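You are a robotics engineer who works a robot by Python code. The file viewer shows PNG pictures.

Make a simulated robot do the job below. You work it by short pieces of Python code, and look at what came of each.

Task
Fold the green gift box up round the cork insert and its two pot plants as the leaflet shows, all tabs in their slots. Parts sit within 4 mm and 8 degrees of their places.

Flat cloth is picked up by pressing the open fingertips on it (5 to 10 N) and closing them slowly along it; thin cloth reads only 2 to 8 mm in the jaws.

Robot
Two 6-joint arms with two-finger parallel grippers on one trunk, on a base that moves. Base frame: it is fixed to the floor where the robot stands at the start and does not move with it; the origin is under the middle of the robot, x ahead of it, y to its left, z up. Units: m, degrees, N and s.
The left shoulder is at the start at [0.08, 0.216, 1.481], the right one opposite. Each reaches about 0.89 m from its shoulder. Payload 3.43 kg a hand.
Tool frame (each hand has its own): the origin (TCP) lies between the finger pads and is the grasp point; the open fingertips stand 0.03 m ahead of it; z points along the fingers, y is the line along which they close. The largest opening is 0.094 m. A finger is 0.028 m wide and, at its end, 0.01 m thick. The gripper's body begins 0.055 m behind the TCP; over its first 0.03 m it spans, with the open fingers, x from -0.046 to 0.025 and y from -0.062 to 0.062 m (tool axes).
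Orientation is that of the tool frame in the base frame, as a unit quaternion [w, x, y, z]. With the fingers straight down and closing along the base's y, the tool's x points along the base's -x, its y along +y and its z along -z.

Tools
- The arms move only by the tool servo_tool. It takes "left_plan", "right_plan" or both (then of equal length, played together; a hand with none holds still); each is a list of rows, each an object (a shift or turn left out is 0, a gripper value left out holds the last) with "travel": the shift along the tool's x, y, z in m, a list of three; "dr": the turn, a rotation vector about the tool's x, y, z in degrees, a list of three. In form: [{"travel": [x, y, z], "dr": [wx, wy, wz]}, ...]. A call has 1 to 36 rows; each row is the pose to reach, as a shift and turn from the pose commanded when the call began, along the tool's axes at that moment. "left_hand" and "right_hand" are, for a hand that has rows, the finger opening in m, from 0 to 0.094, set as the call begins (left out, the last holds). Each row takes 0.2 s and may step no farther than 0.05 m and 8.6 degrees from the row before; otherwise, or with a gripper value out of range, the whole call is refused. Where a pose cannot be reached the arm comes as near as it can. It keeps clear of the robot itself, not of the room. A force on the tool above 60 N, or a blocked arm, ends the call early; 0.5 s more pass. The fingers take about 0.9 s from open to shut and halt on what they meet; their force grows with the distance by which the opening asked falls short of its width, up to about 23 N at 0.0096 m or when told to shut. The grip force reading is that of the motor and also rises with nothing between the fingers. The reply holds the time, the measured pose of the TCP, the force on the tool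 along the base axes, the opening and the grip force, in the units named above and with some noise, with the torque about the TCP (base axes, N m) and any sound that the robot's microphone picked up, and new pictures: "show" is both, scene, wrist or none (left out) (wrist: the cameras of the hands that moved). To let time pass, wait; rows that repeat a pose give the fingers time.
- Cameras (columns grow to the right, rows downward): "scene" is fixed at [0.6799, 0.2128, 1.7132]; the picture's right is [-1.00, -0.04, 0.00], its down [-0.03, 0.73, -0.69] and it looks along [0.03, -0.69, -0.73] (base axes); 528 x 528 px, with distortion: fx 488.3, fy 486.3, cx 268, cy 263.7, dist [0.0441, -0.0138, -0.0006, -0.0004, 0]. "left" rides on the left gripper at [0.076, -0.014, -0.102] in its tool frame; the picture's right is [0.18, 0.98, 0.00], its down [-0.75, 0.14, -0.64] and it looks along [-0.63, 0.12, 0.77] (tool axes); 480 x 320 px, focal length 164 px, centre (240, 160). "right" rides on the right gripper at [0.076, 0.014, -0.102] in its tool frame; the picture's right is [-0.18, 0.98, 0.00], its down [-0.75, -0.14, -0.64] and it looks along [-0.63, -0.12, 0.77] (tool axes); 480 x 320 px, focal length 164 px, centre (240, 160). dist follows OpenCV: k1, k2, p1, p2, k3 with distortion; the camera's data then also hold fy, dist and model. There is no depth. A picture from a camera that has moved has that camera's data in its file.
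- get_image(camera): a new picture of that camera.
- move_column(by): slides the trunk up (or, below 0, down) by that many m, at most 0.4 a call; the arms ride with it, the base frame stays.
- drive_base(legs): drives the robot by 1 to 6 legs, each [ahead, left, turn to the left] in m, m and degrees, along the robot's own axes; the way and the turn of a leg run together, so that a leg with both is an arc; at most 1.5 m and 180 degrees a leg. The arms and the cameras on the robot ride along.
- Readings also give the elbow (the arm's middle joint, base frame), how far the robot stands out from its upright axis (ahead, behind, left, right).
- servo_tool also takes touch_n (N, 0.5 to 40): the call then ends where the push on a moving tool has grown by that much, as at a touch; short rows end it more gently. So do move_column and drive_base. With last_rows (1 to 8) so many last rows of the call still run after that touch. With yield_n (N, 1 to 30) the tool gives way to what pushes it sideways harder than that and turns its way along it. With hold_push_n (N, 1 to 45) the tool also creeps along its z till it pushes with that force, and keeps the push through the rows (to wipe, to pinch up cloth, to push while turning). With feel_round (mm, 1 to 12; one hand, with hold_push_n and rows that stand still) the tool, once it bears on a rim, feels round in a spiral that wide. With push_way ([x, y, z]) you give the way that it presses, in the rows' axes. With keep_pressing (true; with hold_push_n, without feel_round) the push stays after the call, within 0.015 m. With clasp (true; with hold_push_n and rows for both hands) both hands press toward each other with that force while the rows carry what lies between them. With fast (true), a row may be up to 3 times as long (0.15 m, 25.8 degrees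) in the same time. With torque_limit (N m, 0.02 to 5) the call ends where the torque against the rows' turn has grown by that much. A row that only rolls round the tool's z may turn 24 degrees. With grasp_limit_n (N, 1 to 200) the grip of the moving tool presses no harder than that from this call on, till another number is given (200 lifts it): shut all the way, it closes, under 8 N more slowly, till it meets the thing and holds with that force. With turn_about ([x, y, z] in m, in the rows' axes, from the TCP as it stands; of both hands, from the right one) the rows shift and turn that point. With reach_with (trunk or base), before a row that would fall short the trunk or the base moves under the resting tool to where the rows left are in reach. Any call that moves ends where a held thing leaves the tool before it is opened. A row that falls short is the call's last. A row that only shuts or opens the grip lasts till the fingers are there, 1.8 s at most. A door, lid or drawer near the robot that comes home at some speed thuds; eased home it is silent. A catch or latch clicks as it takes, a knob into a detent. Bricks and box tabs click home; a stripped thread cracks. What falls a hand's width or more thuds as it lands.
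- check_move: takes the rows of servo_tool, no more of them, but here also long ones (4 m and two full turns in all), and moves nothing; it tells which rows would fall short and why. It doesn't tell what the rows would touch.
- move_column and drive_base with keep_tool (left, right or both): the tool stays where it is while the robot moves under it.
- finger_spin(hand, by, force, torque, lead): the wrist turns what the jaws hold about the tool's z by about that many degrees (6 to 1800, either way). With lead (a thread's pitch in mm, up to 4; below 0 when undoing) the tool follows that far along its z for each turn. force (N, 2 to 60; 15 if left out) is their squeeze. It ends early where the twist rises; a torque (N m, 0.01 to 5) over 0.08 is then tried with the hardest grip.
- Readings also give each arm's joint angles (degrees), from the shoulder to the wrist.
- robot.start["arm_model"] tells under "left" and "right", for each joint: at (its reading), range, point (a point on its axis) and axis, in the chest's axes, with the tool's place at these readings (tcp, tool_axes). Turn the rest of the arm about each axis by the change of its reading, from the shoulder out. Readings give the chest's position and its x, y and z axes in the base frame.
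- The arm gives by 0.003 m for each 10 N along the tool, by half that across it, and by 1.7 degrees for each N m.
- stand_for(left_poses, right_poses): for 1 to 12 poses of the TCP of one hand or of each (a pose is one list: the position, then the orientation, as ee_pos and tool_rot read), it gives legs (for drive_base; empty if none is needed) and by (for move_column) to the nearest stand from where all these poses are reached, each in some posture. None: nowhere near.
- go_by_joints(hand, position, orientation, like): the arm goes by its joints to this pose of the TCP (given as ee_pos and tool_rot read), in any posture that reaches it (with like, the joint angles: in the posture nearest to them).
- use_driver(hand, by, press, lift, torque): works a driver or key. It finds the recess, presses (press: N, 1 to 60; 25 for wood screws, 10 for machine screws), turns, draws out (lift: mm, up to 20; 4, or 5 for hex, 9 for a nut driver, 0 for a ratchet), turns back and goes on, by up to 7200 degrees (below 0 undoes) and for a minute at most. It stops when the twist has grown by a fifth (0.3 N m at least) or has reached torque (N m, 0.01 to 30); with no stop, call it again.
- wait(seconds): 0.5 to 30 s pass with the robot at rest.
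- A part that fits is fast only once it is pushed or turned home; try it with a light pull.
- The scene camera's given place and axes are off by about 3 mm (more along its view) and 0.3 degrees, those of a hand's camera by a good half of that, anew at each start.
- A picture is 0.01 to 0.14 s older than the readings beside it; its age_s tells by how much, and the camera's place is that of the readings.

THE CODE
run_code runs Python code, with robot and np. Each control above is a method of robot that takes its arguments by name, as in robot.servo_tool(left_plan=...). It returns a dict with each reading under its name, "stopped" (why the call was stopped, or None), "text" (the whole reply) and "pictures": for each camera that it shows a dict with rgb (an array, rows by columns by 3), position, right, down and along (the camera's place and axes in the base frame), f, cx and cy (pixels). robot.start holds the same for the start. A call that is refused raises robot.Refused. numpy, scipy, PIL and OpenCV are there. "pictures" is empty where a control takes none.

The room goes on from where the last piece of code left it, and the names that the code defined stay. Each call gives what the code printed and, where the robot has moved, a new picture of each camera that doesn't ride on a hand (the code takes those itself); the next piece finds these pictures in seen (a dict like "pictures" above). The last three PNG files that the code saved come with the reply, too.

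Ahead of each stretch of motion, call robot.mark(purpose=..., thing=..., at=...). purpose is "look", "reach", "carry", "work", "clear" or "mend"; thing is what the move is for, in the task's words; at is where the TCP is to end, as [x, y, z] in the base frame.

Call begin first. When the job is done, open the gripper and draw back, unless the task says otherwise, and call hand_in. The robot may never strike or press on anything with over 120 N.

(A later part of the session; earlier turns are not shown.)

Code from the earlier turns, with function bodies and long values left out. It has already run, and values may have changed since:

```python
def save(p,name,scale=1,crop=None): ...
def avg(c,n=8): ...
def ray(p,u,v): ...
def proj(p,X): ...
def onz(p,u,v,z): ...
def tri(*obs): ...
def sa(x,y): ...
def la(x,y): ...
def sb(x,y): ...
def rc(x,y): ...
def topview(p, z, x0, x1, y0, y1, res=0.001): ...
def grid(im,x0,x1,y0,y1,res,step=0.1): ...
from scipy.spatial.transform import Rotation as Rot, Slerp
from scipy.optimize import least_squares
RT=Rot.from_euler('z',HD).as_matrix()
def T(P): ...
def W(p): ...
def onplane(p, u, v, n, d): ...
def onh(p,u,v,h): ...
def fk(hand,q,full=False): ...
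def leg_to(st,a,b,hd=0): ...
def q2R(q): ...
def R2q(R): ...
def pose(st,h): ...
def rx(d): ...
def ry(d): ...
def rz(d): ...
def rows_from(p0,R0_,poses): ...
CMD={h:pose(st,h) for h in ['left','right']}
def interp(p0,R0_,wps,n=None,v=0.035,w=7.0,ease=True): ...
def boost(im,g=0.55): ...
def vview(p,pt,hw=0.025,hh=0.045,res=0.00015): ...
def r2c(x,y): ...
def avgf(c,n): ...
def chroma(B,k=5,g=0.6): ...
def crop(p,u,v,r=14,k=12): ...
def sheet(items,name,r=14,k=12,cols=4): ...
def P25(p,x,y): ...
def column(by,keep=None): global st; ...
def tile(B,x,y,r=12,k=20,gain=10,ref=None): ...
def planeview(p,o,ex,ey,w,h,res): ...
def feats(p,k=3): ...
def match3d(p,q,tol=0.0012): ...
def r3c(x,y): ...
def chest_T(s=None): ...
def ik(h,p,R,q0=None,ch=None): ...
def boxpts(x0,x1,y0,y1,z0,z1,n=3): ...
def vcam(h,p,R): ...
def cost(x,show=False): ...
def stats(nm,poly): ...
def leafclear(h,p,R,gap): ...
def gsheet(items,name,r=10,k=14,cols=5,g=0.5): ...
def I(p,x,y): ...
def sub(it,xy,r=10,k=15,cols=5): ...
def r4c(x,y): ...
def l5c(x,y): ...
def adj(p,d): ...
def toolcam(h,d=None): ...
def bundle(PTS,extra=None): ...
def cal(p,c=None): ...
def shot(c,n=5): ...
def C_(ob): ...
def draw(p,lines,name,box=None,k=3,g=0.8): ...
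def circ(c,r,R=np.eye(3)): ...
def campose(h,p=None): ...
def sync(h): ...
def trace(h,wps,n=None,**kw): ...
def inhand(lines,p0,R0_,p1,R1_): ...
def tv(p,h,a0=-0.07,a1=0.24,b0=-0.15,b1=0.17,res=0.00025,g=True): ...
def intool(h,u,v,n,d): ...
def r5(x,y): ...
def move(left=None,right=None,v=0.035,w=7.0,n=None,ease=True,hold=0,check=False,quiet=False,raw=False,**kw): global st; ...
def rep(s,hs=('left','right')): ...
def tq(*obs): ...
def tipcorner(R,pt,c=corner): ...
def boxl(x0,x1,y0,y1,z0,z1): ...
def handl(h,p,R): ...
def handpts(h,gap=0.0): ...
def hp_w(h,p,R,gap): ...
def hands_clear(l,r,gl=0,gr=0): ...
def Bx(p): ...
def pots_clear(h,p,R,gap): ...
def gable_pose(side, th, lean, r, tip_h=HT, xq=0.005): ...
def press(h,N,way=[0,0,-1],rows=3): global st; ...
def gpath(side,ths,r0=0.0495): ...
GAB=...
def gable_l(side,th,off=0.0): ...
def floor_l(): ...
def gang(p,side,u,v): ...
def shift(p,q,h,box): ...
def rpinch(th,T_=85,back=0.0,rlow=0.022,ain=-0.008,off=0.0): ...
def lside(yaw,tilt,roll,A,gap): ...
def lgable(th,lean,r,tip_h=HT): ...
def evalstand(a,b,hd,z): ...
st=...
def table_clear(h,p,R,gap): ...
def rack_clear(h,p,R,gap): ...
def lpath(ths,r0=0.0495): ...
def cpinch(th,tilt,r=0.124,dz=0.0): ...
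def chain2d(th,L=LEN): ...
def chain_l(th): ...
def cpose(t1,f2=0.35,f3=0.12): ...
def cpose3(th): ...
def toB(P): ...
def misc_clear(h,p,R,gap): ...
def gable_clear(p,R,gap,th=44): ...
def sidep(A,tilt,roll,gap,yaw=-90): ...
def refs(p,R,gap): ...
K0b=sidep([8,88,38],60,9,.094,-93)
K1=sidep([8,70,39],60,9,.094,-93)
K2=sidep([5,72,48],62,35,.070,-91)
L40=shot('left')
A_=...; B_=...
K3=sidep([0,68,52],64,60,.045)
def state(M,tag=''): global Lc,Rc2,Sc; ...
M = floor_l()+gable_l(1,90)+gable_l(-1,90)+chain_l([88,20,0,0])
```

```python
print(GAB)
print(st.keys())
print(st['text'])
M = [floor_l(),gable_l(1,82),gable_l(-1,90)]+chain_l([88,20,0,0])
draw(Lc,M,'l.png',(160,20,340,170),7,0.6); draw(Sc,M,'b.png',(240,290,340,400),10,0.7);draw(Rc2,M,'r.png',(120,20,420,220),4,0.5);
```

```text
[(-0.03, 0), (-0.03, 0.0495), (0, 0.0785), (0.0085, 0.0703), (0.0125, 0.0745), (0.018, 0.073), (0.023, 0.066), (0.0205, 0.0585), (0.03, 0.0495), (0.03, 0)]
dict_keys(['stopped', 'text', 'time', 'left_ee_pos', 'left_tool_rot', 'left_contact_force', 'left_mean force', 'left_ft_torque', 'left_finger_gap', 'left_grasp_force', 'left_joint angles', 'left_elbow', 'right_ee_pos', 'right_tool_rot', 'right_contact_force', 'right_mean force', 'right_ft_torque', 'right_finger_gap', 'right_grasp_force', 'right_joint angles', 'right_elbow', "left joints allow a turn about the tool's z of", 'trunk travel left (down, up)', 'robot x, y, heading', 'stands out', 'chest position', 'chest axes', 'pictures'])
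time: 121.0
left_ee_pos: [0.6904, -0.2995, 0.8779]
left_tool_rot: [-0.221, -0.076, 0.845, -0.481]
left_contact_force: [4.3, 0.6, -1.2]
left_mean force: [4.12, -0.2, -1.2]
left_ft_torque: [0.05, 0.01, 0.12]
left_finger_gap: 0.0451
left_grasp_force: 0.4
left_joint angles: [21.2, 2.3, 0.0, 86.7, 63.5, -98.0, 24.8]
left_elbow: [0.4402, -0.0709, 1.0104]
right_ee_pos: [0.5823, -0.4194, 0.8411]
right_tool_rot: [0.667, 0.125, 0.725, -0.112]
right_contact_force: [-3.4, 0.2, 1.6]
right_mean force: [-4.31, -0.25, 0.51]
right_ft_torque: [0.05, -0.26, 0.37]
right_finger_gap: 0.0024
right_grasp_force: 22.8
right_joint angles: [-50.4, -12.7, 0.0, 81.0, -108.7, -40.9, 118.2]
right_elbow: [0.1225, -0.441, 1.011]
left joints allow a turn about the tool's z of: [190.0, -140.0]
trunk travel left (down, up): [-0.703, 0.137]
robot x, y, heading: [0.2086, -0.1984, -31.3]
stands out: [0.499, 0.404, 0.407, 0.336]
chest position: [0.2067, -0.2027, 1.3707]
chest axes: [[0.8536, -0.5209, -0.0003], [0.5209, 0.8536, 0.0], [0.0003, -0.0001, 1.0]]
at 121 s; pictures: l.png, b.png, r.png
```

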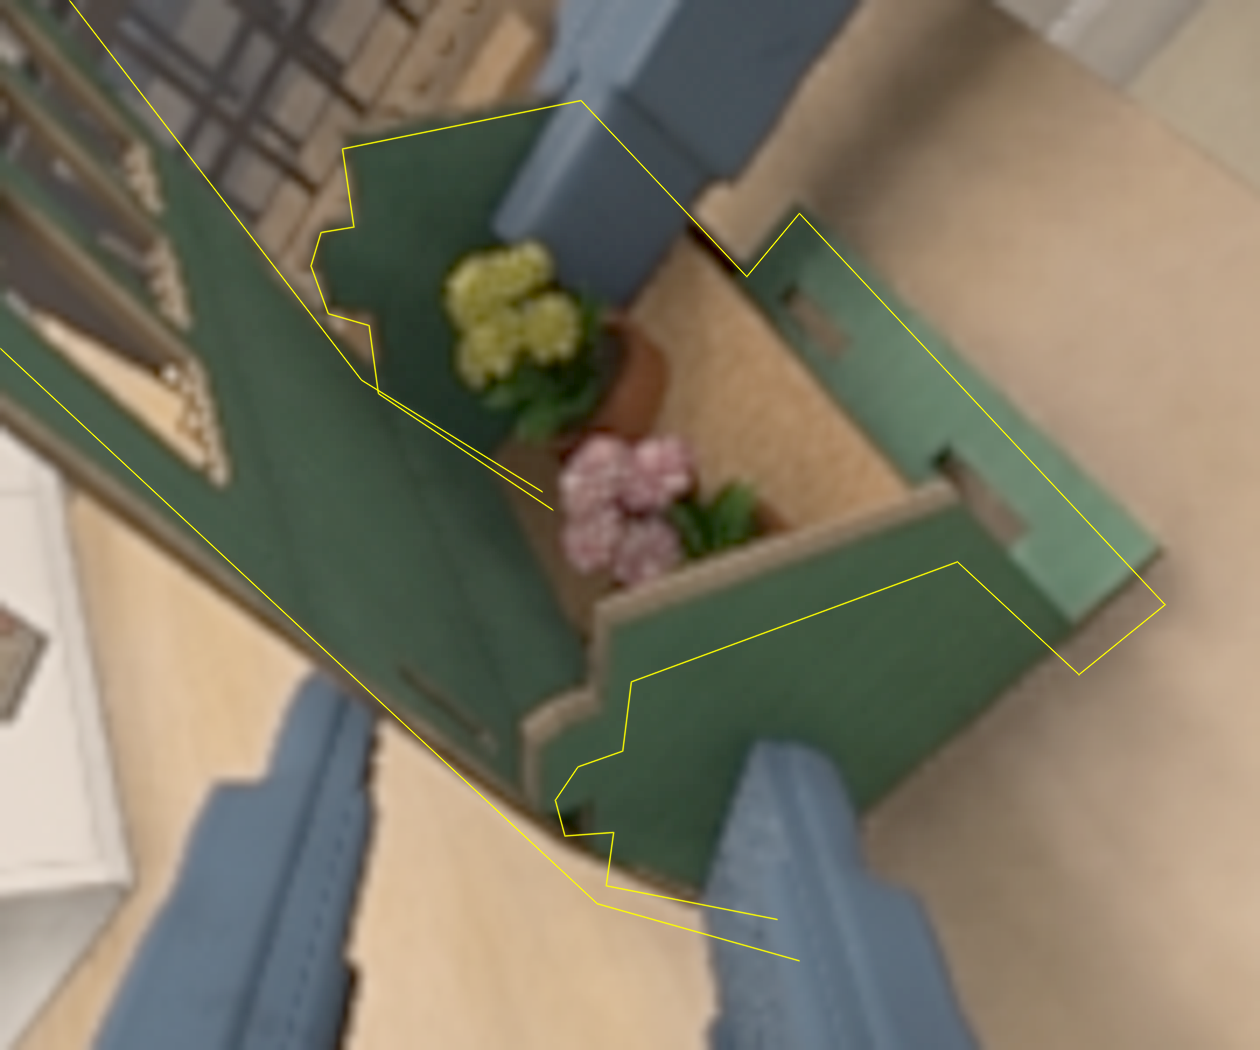

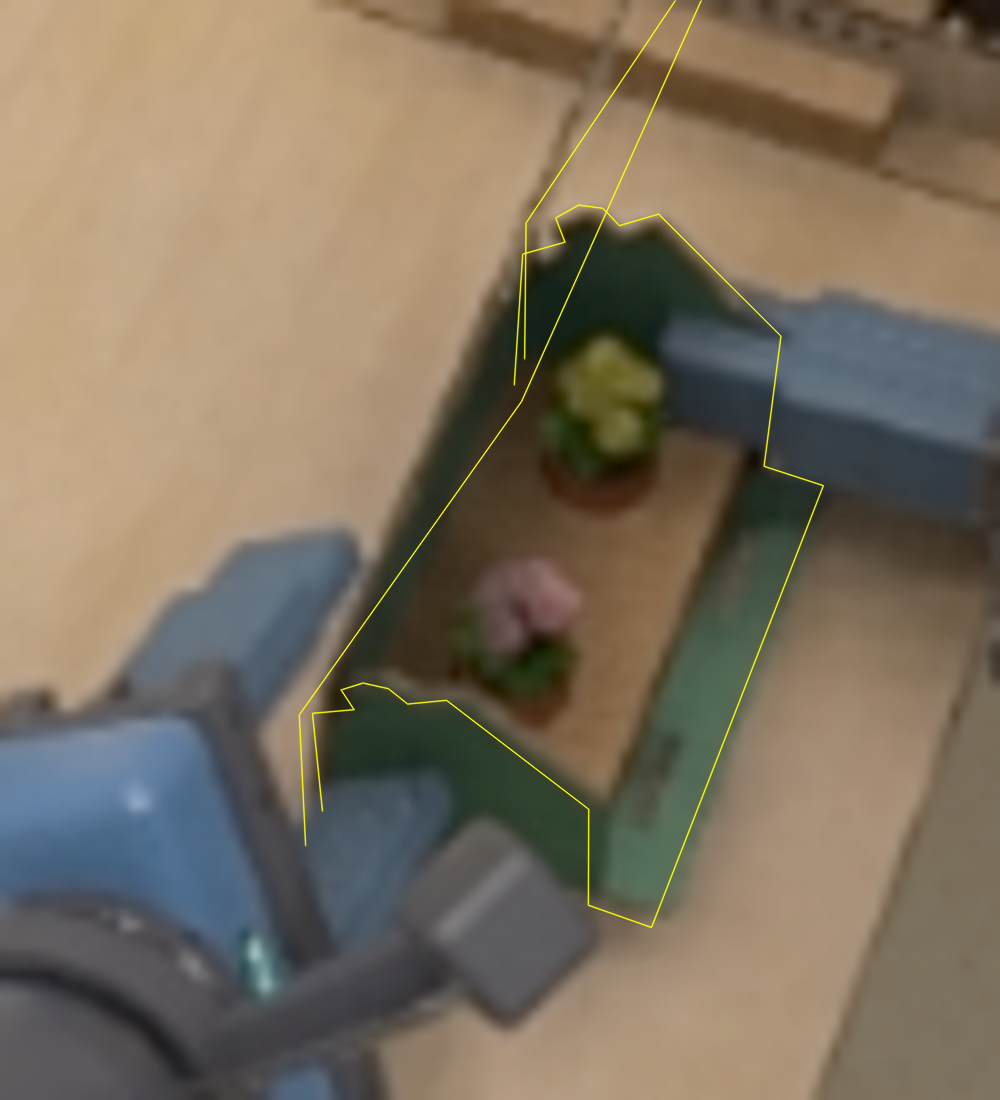

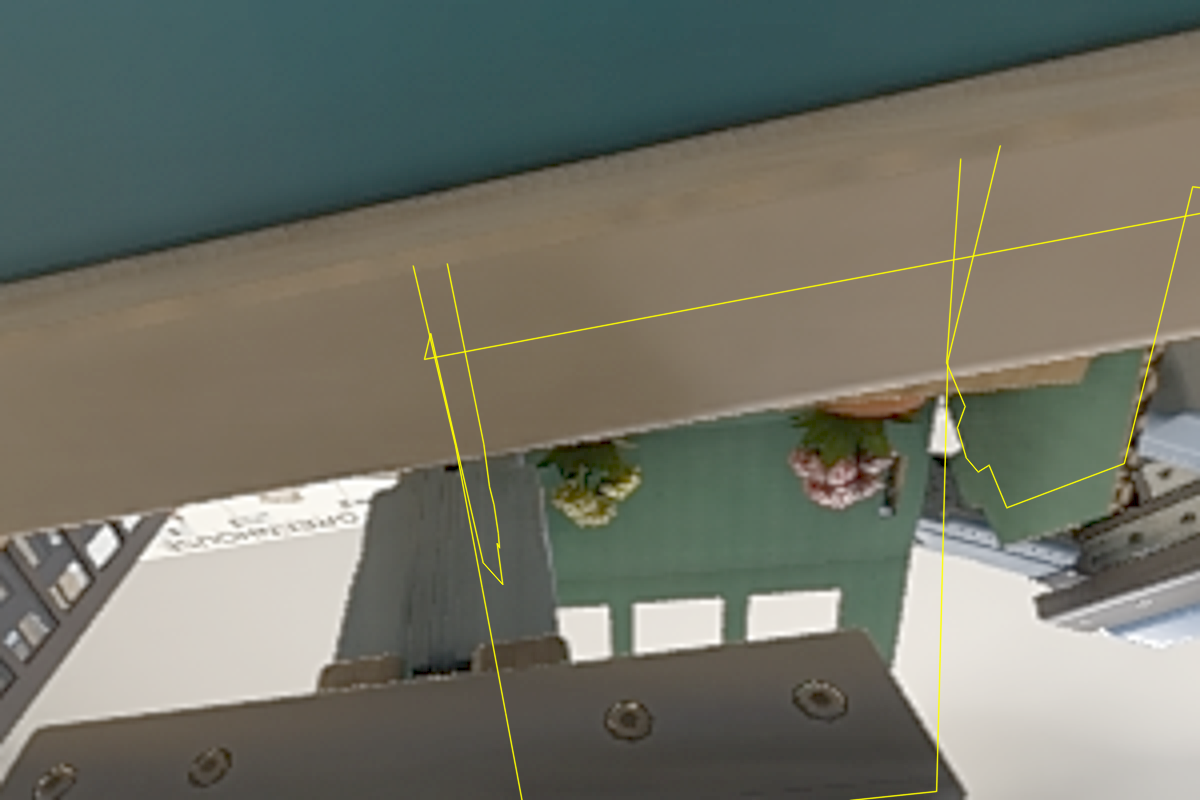

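```python
K3b=sidep([0.5,66,46],64,60,.045)
print(refs(*K3b,.045), table_clear('left',*K3b,.045), hands_clear(K3b,CMD['right'],.045,0))
robot.mark(purpose='work',thing='left gable and rear roof of the green gift box',at=W(K3b[0]).tolist())
move(left=[K3b],n=4,hold=2)
M = [floor_l(),gable_l(1,85),gable_l(-1,90)]+chain_l([88,18,0,0])
def state(M,lb=(160,20,340,170)):
    global Lc,Sc,Rc2
    A_,B_=refs(*campose('left'),st['left_finger_gap']); print('A',A_,'B',B_,'right F',np.round(np.array(st.get('right_mean force',st['right_contact_force']))@RT,1),np.round(np.array(st['right_ft_torque'])@RT,2),st['right_finger_gap'],'left T',np.round(np.array(st['left_ft_torque'])@RT,2))
    Lc=shot('left'); Sc=shot('scene'); Rc2=shot('right',10)
    draw(Lc,M,'l.png',lb,6,0.6); draw(Sc,M,'b.png',(220,250,360,410),6,0.7); draw(Rc2,M,'r.png',(290,85,410,175),9,0.5)
state(M)
```

```text
(array([ 0.5, 66. , 46. ]), array([23.    , 48.9162, 81.027 ])) 0.0276 0.10822212165221123
left p [0.0157 0.1023 0.0886] err [-0.8  2.6  1.2] rot [-0.2 -0.1  0.3] Fm [3.8 2.7 1.4] gap 0.0455 grip 1.4 q [21.1, 2.5, 0.0, 85.4, 63.6, -97.5, 23.8]
t 122.4 stopped None chest [-0.4712  0.0319  0.5857] {}
A [-0.2651 68.4168 47.0353] B [22.4854 51.4079 82.579 ] right F [-4.1 -2.7  0.1] [-0.07 -0.08  0.24] 0.0024 left T [-0.09  0.04  0.12]
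at 122 s; pictures: scene, l.png, b.png, r.png
```

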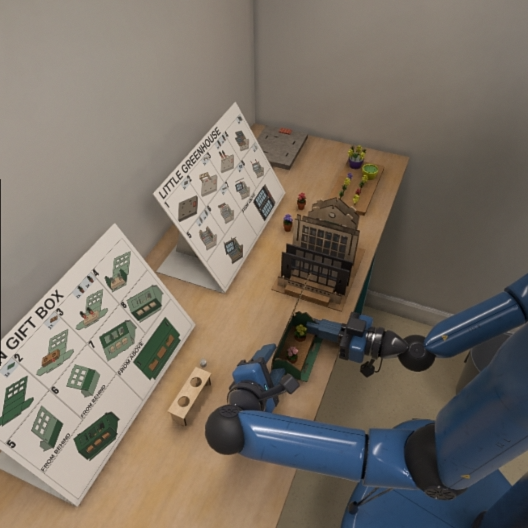

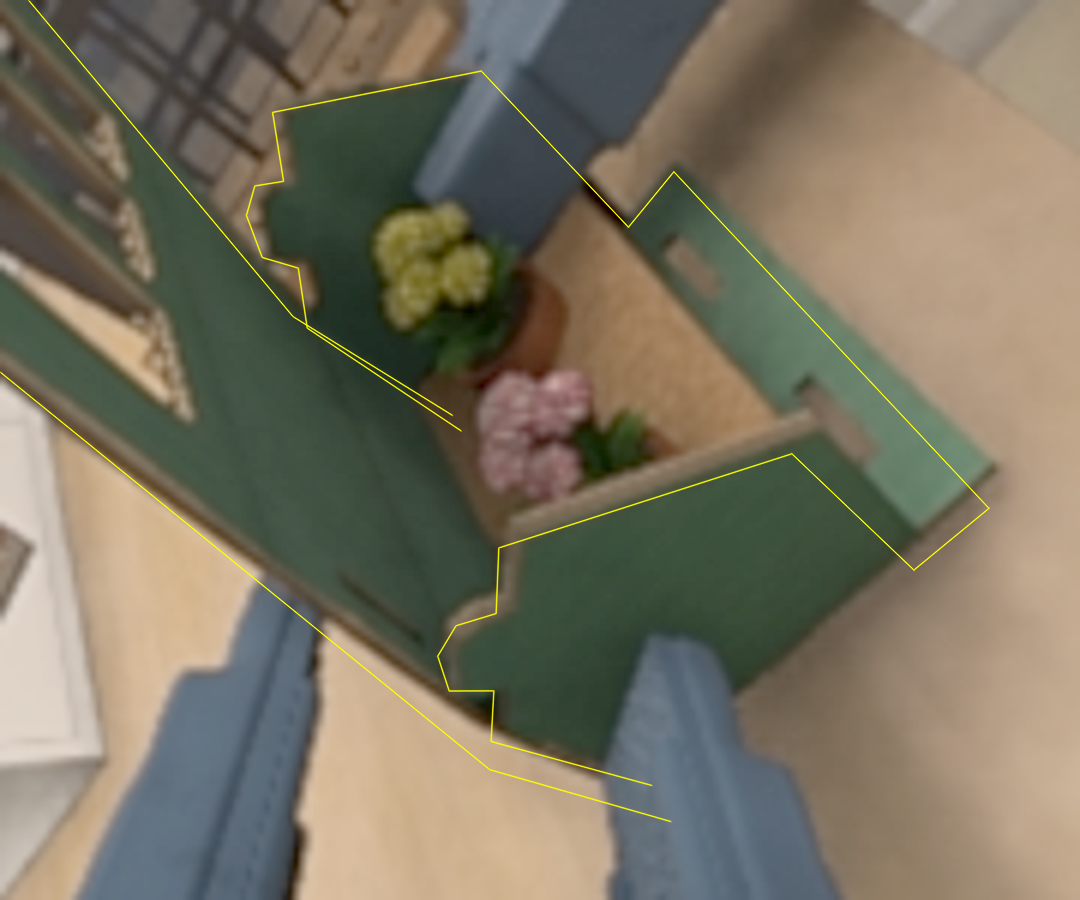

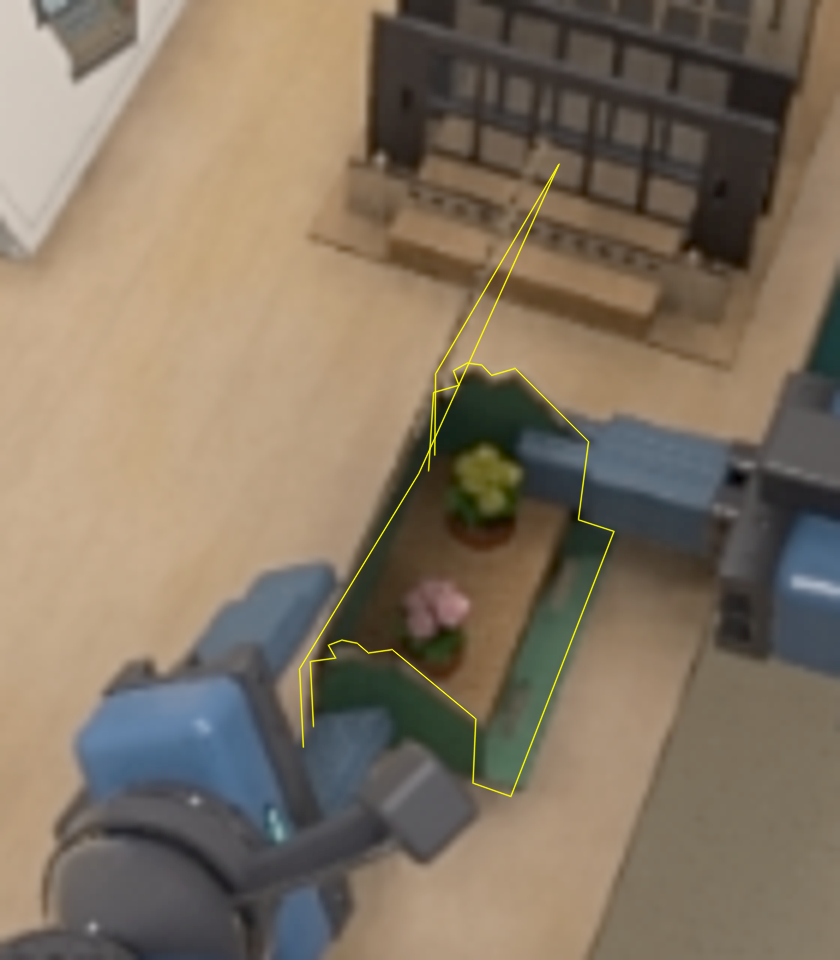

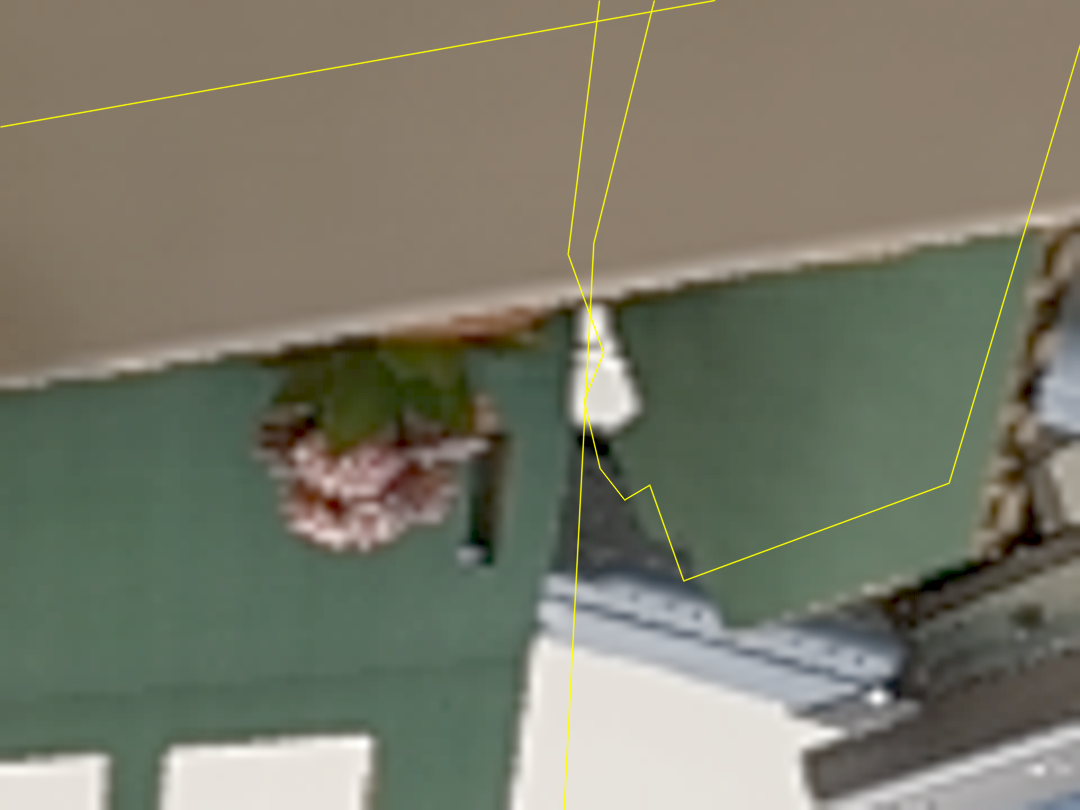

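```python
draw(Lc,[],'l.png',(190,20,340,160),8,0.55); draw(Sc,[],'b.png',(260,300,335,390),12,0.6); draw(Rc2,[],'r.png',(250,95,420,195),7,0.5);
print([j['range'] for j in robot.start['arm_model']['left']['joints']] if 'joints' in robot.start['arm_model']['left'] else robot.start['arm_model']['left'])
```

```text
{'at': [-27.55, 28.53, 0.0, 86.57, 0.0, -115.1, 27.55], 'range': [[-107.0, 107.0], [-66.0, 124.0], [0.0, 0.0], [2.0, 147.0], [-164.0, 164.0], [-115.0, 115.0], [-172.0, 172.0]], 'point': [[0.0797, 0.2158, 0.1021], [0.0797, 0.2157, 0.0002], [0.1258, 0.1917, -0.0953], [0.2621, 0.1206, -0.3005], [0.3576, 0.0708, -0.2909], [0.531, -0.0196, -0.1992], [0.531, -0.0196, -0.2692]], 'axis': [[-0.0002, 0.0001, 1.0], [-0.4625, -0.8866, 0.0], [0.0, 0.0, 0.0], [-0.4625, -0.8866, 0.0], [-0.8028, 0.4188, -0.4244], [-0.4624, -0.8867, -0.0001], [-0.0002, 0.0, 1.0]], 'slides': [False, False, False, False, False, False, False], 'tcp': [0.531, -0.0196, -0.4042], 'tool_axes': [[-1.0, -0.0001, -0.0002], [-0.0001, 1.0, 0.0], [0.0002, 0.0, -1.0]]}
at 122 s; pictures: l.png, b.png, r.png
```

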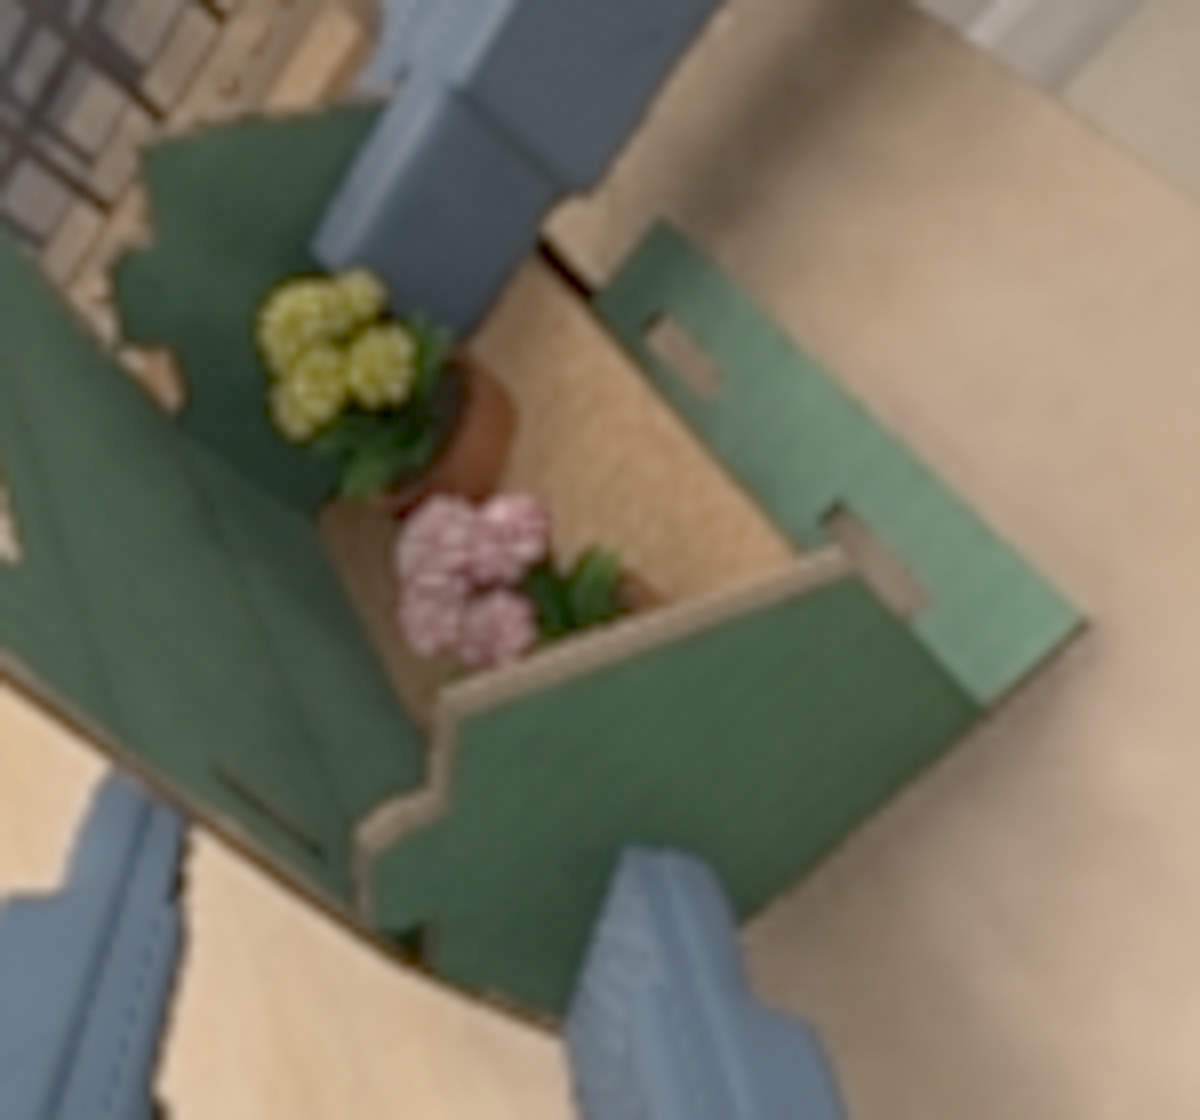

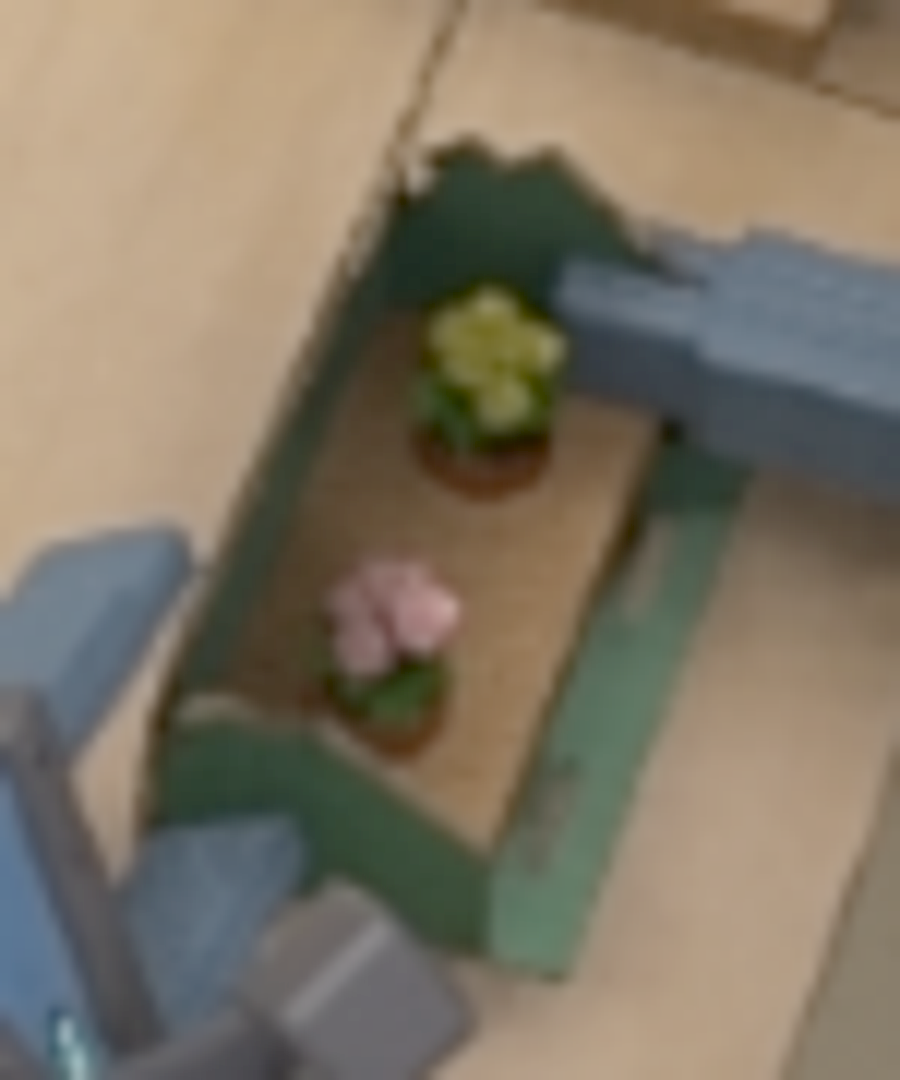

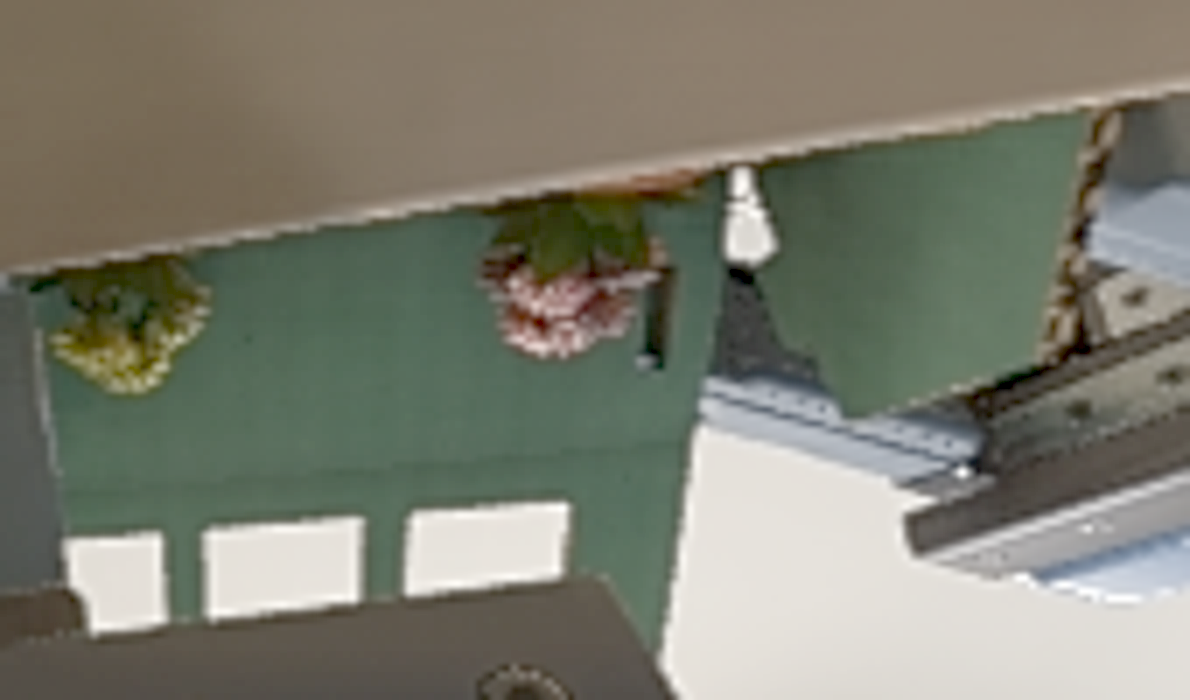

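```python
def bmodel(x):
    # x: t(3,mm), rot(3,deg) about right hinge middle, gl, gr, th1..th4
    Rb=Rot.from_rotvec(np.radians(x[3:6])).as_matrix(); piv=np.array([0,-60,0.])
    def F(P): return Bx(((np.array(P,float)-piv)@Rb.T+piv+x[:3])/1000+[0,0,0.017])
    def G(side,a,r,off=0):
        t=np.radians(x[6] if side>0 else x[7]); return F([a,side*(60+r*np.cos(t)+off*np.sin(t)),r*np.sin(t)-off*np.cos(t)])
    def C(k,s,b,off=0):
        P=np.array([30.3,0.]); c=0
        for i in range(k+1):
            c+=np.radians(x[8+i]); d=np.array([np.cos(c),np.sin(c)]); P=P+d*(LL[i] if i<k else s)
        P=P+off*np.array([d[1],-d[0]])
        return F([P[0],b,P[1]])
    def inv(Pt): return (toB(Pt)-x[:3]-piv)@Rb+piv
    return F,G,C,inv
LL=[50,44.5,44.5,49]
def px(box,k,u,v): return np.array([(u+.5)/k-.5+box[0],(v+.5)/k-.5+box[1]])
def bfit(obs,x0,sig,show=True):
    x0=np.array(x0,float); sig=np.array(sig,float)
    def res(z):
        x=z[:12]; F,G,C,_=bmodel(x); r=[]
        for i,(p,box,k,pts) in enumerate(obs):
            for key,u,v in pts:
                P={'F':lambda *a:F(a),'G':G,'C':C}[key[0]](*key[1:])
                r+=list((proj(p,W(P+z[12+3*i:15+3*i]/1000))[0]-px(box,k,u,v))/0.7)
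        return np.r_[r,(x-x0)/sig,z[12:]/1.0]
    s=least_squares(res,np.r_[x0,np.zeros(3*len(obs))])
    if show:
        print('x',np.round(s.x[:12],1),'cam',np.round(s.x[12:],1)); j=0
        for p,box,k,pts in obs:
            for key,u,v in pts: print(p['cam'],key,np.round(s.fun[j:j+2]*0.7,1)); j+=2
    return s.x[:12]
def blines(x):
    F,G,C,_=bmodel(np.array(x,float))
    L=[[F([a,b,0]) for a,b in [(-30,60),(-44,60),(-44,-60),(-30,-60)]]]
    L+=[[G(s,a*1000,r*1000) for a,r in GAB] for s in (1,-1)]
    L+=[[C(0,0,s*68.5)]+[C(k,LL[k],s*68.5) for k in range(4)] for s in (1,-1)]
    L+=[[C(1,q,s*b) for q,b in [(14,58.5),(32,58.5),(32,63),(14,63),(14,58.5)]] for s in (1,-1)]
    L+=[[C(3,LL[3],68.5),C(3,LL[3],-68.5)]]
    return L
obs=[(Lc,(190,20),8,[(('F',-44,-60,0),665,217),(('F',-44,60,0),1088,618),(('F',-30,60,0),980,705),(('G',1,-30,49.5,0),838,543),(('G',1,-30,49.5,2),853,567),(('G',1,0,78.5,0),440,690),(('G',1,0,78.5,2),455,718),(('G',-1,0,78.5,0),143,152),(('C',1,0,-60),178,415),(('C',1,0,68.5),420,960),(('C',1,32,60.7),218,765),(('C',1,14,60.7),325,855),(('C',2,0,68.5),125,745)]),
 (Sc,(260,300),12,[(('F',-44,60,0),570,980),(('F',-30,60,0),490,957),(('G',1,-30,49.5,2),492,862),(('G',1,0,78.5,2),320,735),(('G',-1,0,78.5,0),550,148)]),
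 (Rc2,(250,95),7,[(('G',1,0,78.5,0),848,420),(('G',1,-30,49.5,0),1035,365),(('C',1,14,60.7),662,266),(('C',1,32,60.7),652,370),(('C',2,0,68.5),697,447),(('C',2,11,49.7),570,502),(('C',2,11,21.4),407,513),(('C',2,11,-21.4),163,532)])]
X=bfit(obs,[0,0,0,2,0,0,82,90,89,18,0,0],[2,2,1,5,2,3,10,3,3,10,2,2])
F_,G_,C_,inv=bmodel(X); p,R=campose('left'); g=st['left_finger_gap']
print('A,B in box',inv(p+R@[0.014,g/2,0.03]),inv(p+R@[0.014,-g/2,0.03]))
draw(Lc,blines(X),'l.png',(160,10,340,160),6,0.55);draw(Rc2,blines(X),'r.png',(250,95,420,195),6,0.5);
```

```text
x [-1.2 -0.7 -0.8  2.9  0.2  1.5 78.5 94.4 91.1  9.6 -0.5 -0. ] cam [-0.4 -0.4 -0.5 -0.2  0.8 -0.5  0.4 -0.6  0.2]
left ('F', -44, -60, 0) [-0.2  0.2]
left ('F', -44, 60, 0) [ 0.1 -0.2]
left ('F', -30, 60, 0) [0.9 0.1]
left ('G', 1, -30, 49.5, 0) [0.2 0.8]
left ('G', 1, -30, 49.5, 2) [-0.1 -0.5]
left ('G', 1, 0, 78.5, 0) [0.4 0.9]
left ('G', 1, 0, 78.5, 2) [-0.2 -0.6]
left ('G', -1, 0, 78.5, 0) [-0.6 -0.3]
left ('C', 1, 0, -60) [-0.2  0.7]
left ('C', 1, 0, 68.5) [-0.7 -0.8]
left ('C', 1, 32, 60.7) [-1.   0.1]
left ('C', 1, 14, 60.7) [-0.5 -0.5]
left ('C', 2, 0, 68.5) [1.1 0.3]
scene ('F', -44, 60, 0) [0.  0.1]
scene ('F', -30, 60, 0) [ 0.3 -0.1]
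scene ('G', 1, -30, 49.5, 2) [-0.1 -0.7]
scene ('G', 1, 0, 78.5, 2) [-0.2 -0.6]
scene ('G', -1, 0, 78.5, 0) [0.2 0.3]
right ('G', 1, 0, 78.5, 0) [-0.5  0.1]
right ('G', 1, -30, 49.5, 0) [ 0.2 -0.5]
right ('C', 1, 14, 60.7) [1.1 0.5]
right ('C', 1, 32, 60.7) [0.3 0.5]
right ('C', 2, 0, 68.5) [-0.7 -1.3]
right ('C', 2, 11, 49.7) [-0.   0.2]
right ('C', 2, 11, 21.4) [-0.3  0.4]
right ('C', 2, 11, -21.4) [0.1 0.4]
A,B in box [ 4.2327 71.335  41.2505] [26.4231 55.5563 77.7041]
at 122 s; pictures: l.png, r.png
```

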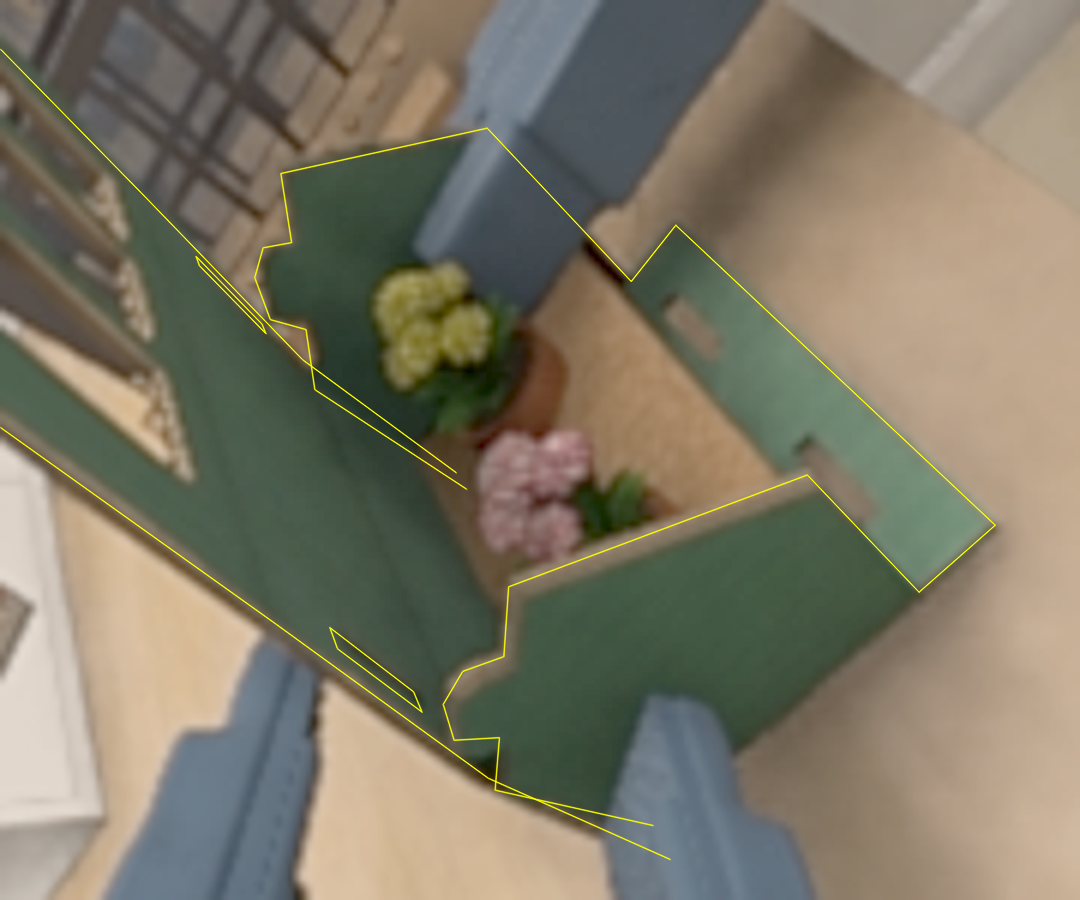

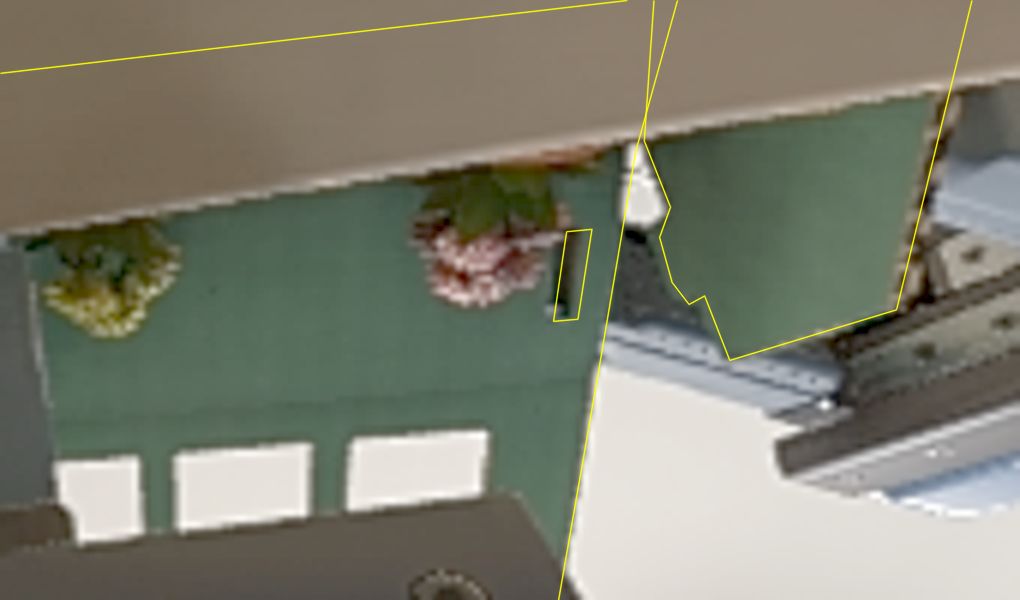

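```python
Ka=sidep([9,66,50],66,70,.062); Kb=sidep([6,62,42],66,70,.062)
for K in (Ka,Kb): print(refs(*K,.062), table_clear('left',*K,.062), hands_clear(K,CMD['right'],.062,0), ik('left',*K)[:2])
if move(left=[Ka,Kb],v=0.005,w=3,check=True):
    robot.mark(purpose='work',thing='left gable of the green gift box',at=W(Kb[0]).tolist())
    move(left=[Ka,Kb],v=0.005,w=3,hold=2,left_hand=0.062)
    state(blines([0,0,0,0,0,0.5,90,90,87,10,0,0]),(150,10,330,160))
```

```text
(array([ 9., 66., 50.]), array([ 30.2052,  42.3031, 103.224 ])) 0.0347 0.1131504303071473 (array([ 20.2846,   4.1859,   0.    ,  84.851 ,  65.6078, -97.8521,
        15.4189]), np.float64(7.200140587810219e-12))
(array([ 6., 62., 42.]), array([27.2052, 38.3031, 95.224 ])) 0.0267 0.10522621510996054 (array([ 19.7557,   3.7915,   0.    ,  83.8741,  65.4907, -96.803 ,
        14.381 ]), np.float64(5.958000511209328e-12))
7 every row is in reach
left p [0.0218 0.0931 0.0945] err [-0.5  1.4  1.1] rot [ 0.1  0.2 -0.1] Fm [1.5 2.9 1. ] gap 0.0625 grip 0.7 q [19.9, 3.7, 0.0, 84.1, 65.4, -97.0, 14.5]
t 124.2 stopped None chest [-0.4711  0.032   0.5857] {}
A [ 5.2561 63.6275 42.898 ] B [26.7451 39.6021 96.4448] right F [-1.5 -3.3 -0.3] [-0.08 -0.04 -0.01] 0.0019 left T [ 0.05 -0.02  0.  ]
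at 124 s; pictures: scene, l.png, b.png, r.png
```

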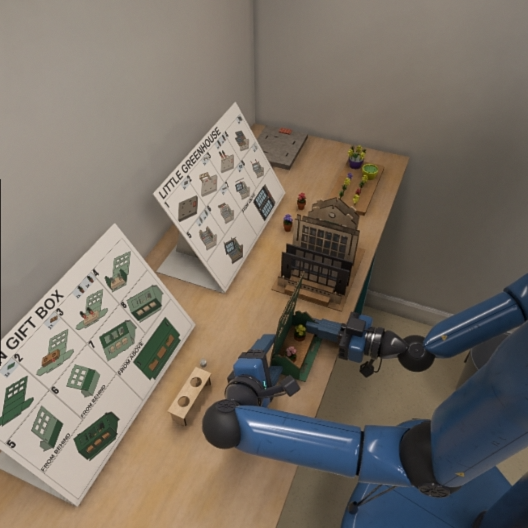

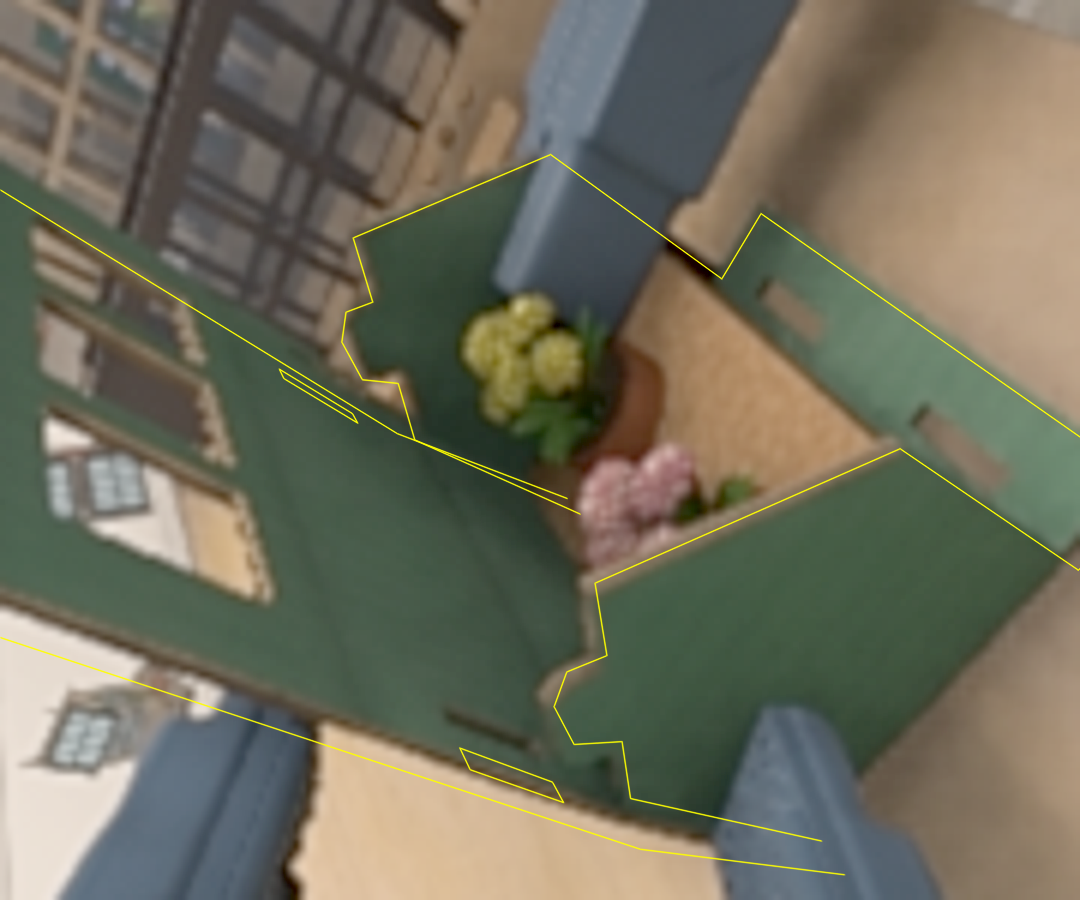

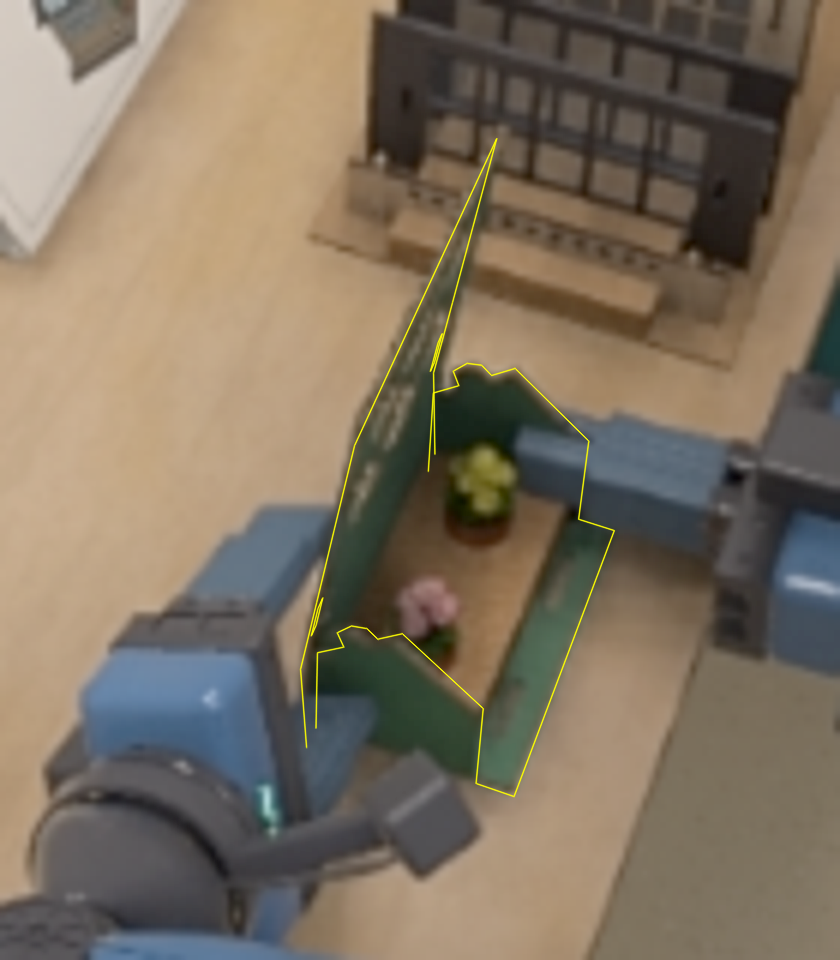

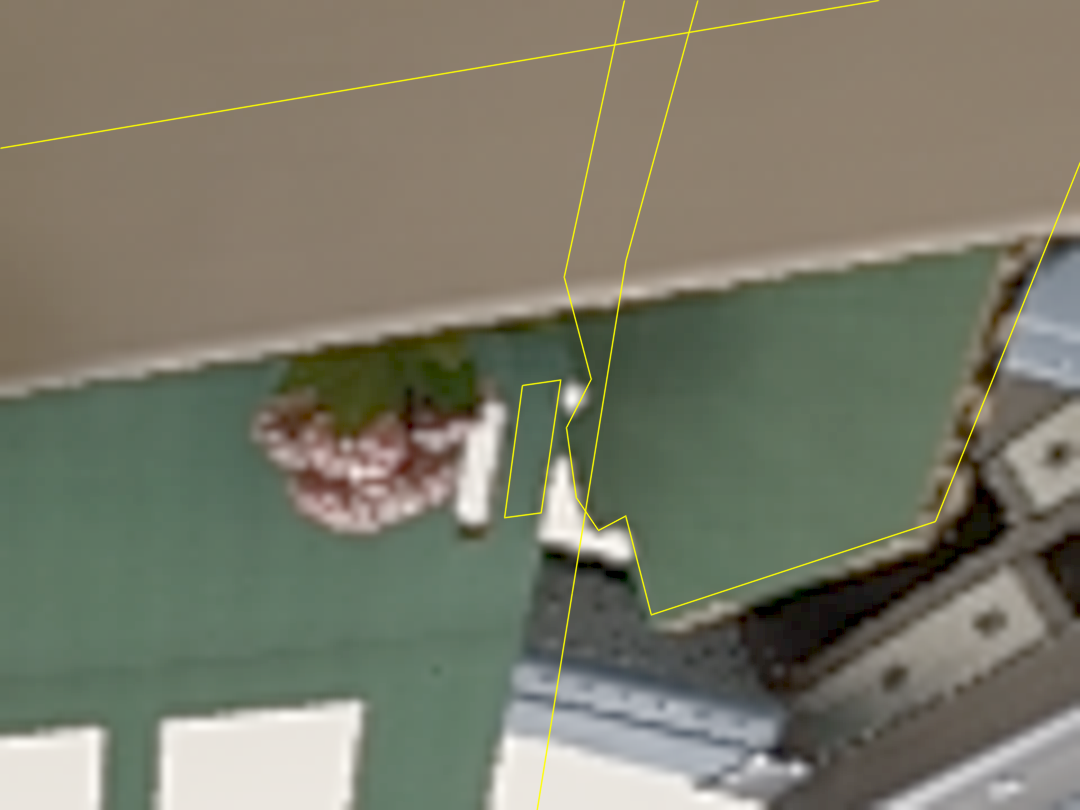

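```python
draw(Lc,[],'l.png',(195,20,355,160),8,0.55); draw(Sc,[],'b.png',(260,300,335,390),12,0.6); draw(Rc2,[],'r.png',(250,95,420,195),7,0.5);
```

```text
at 124 s; pictures: l.png, b.png, r.png
```

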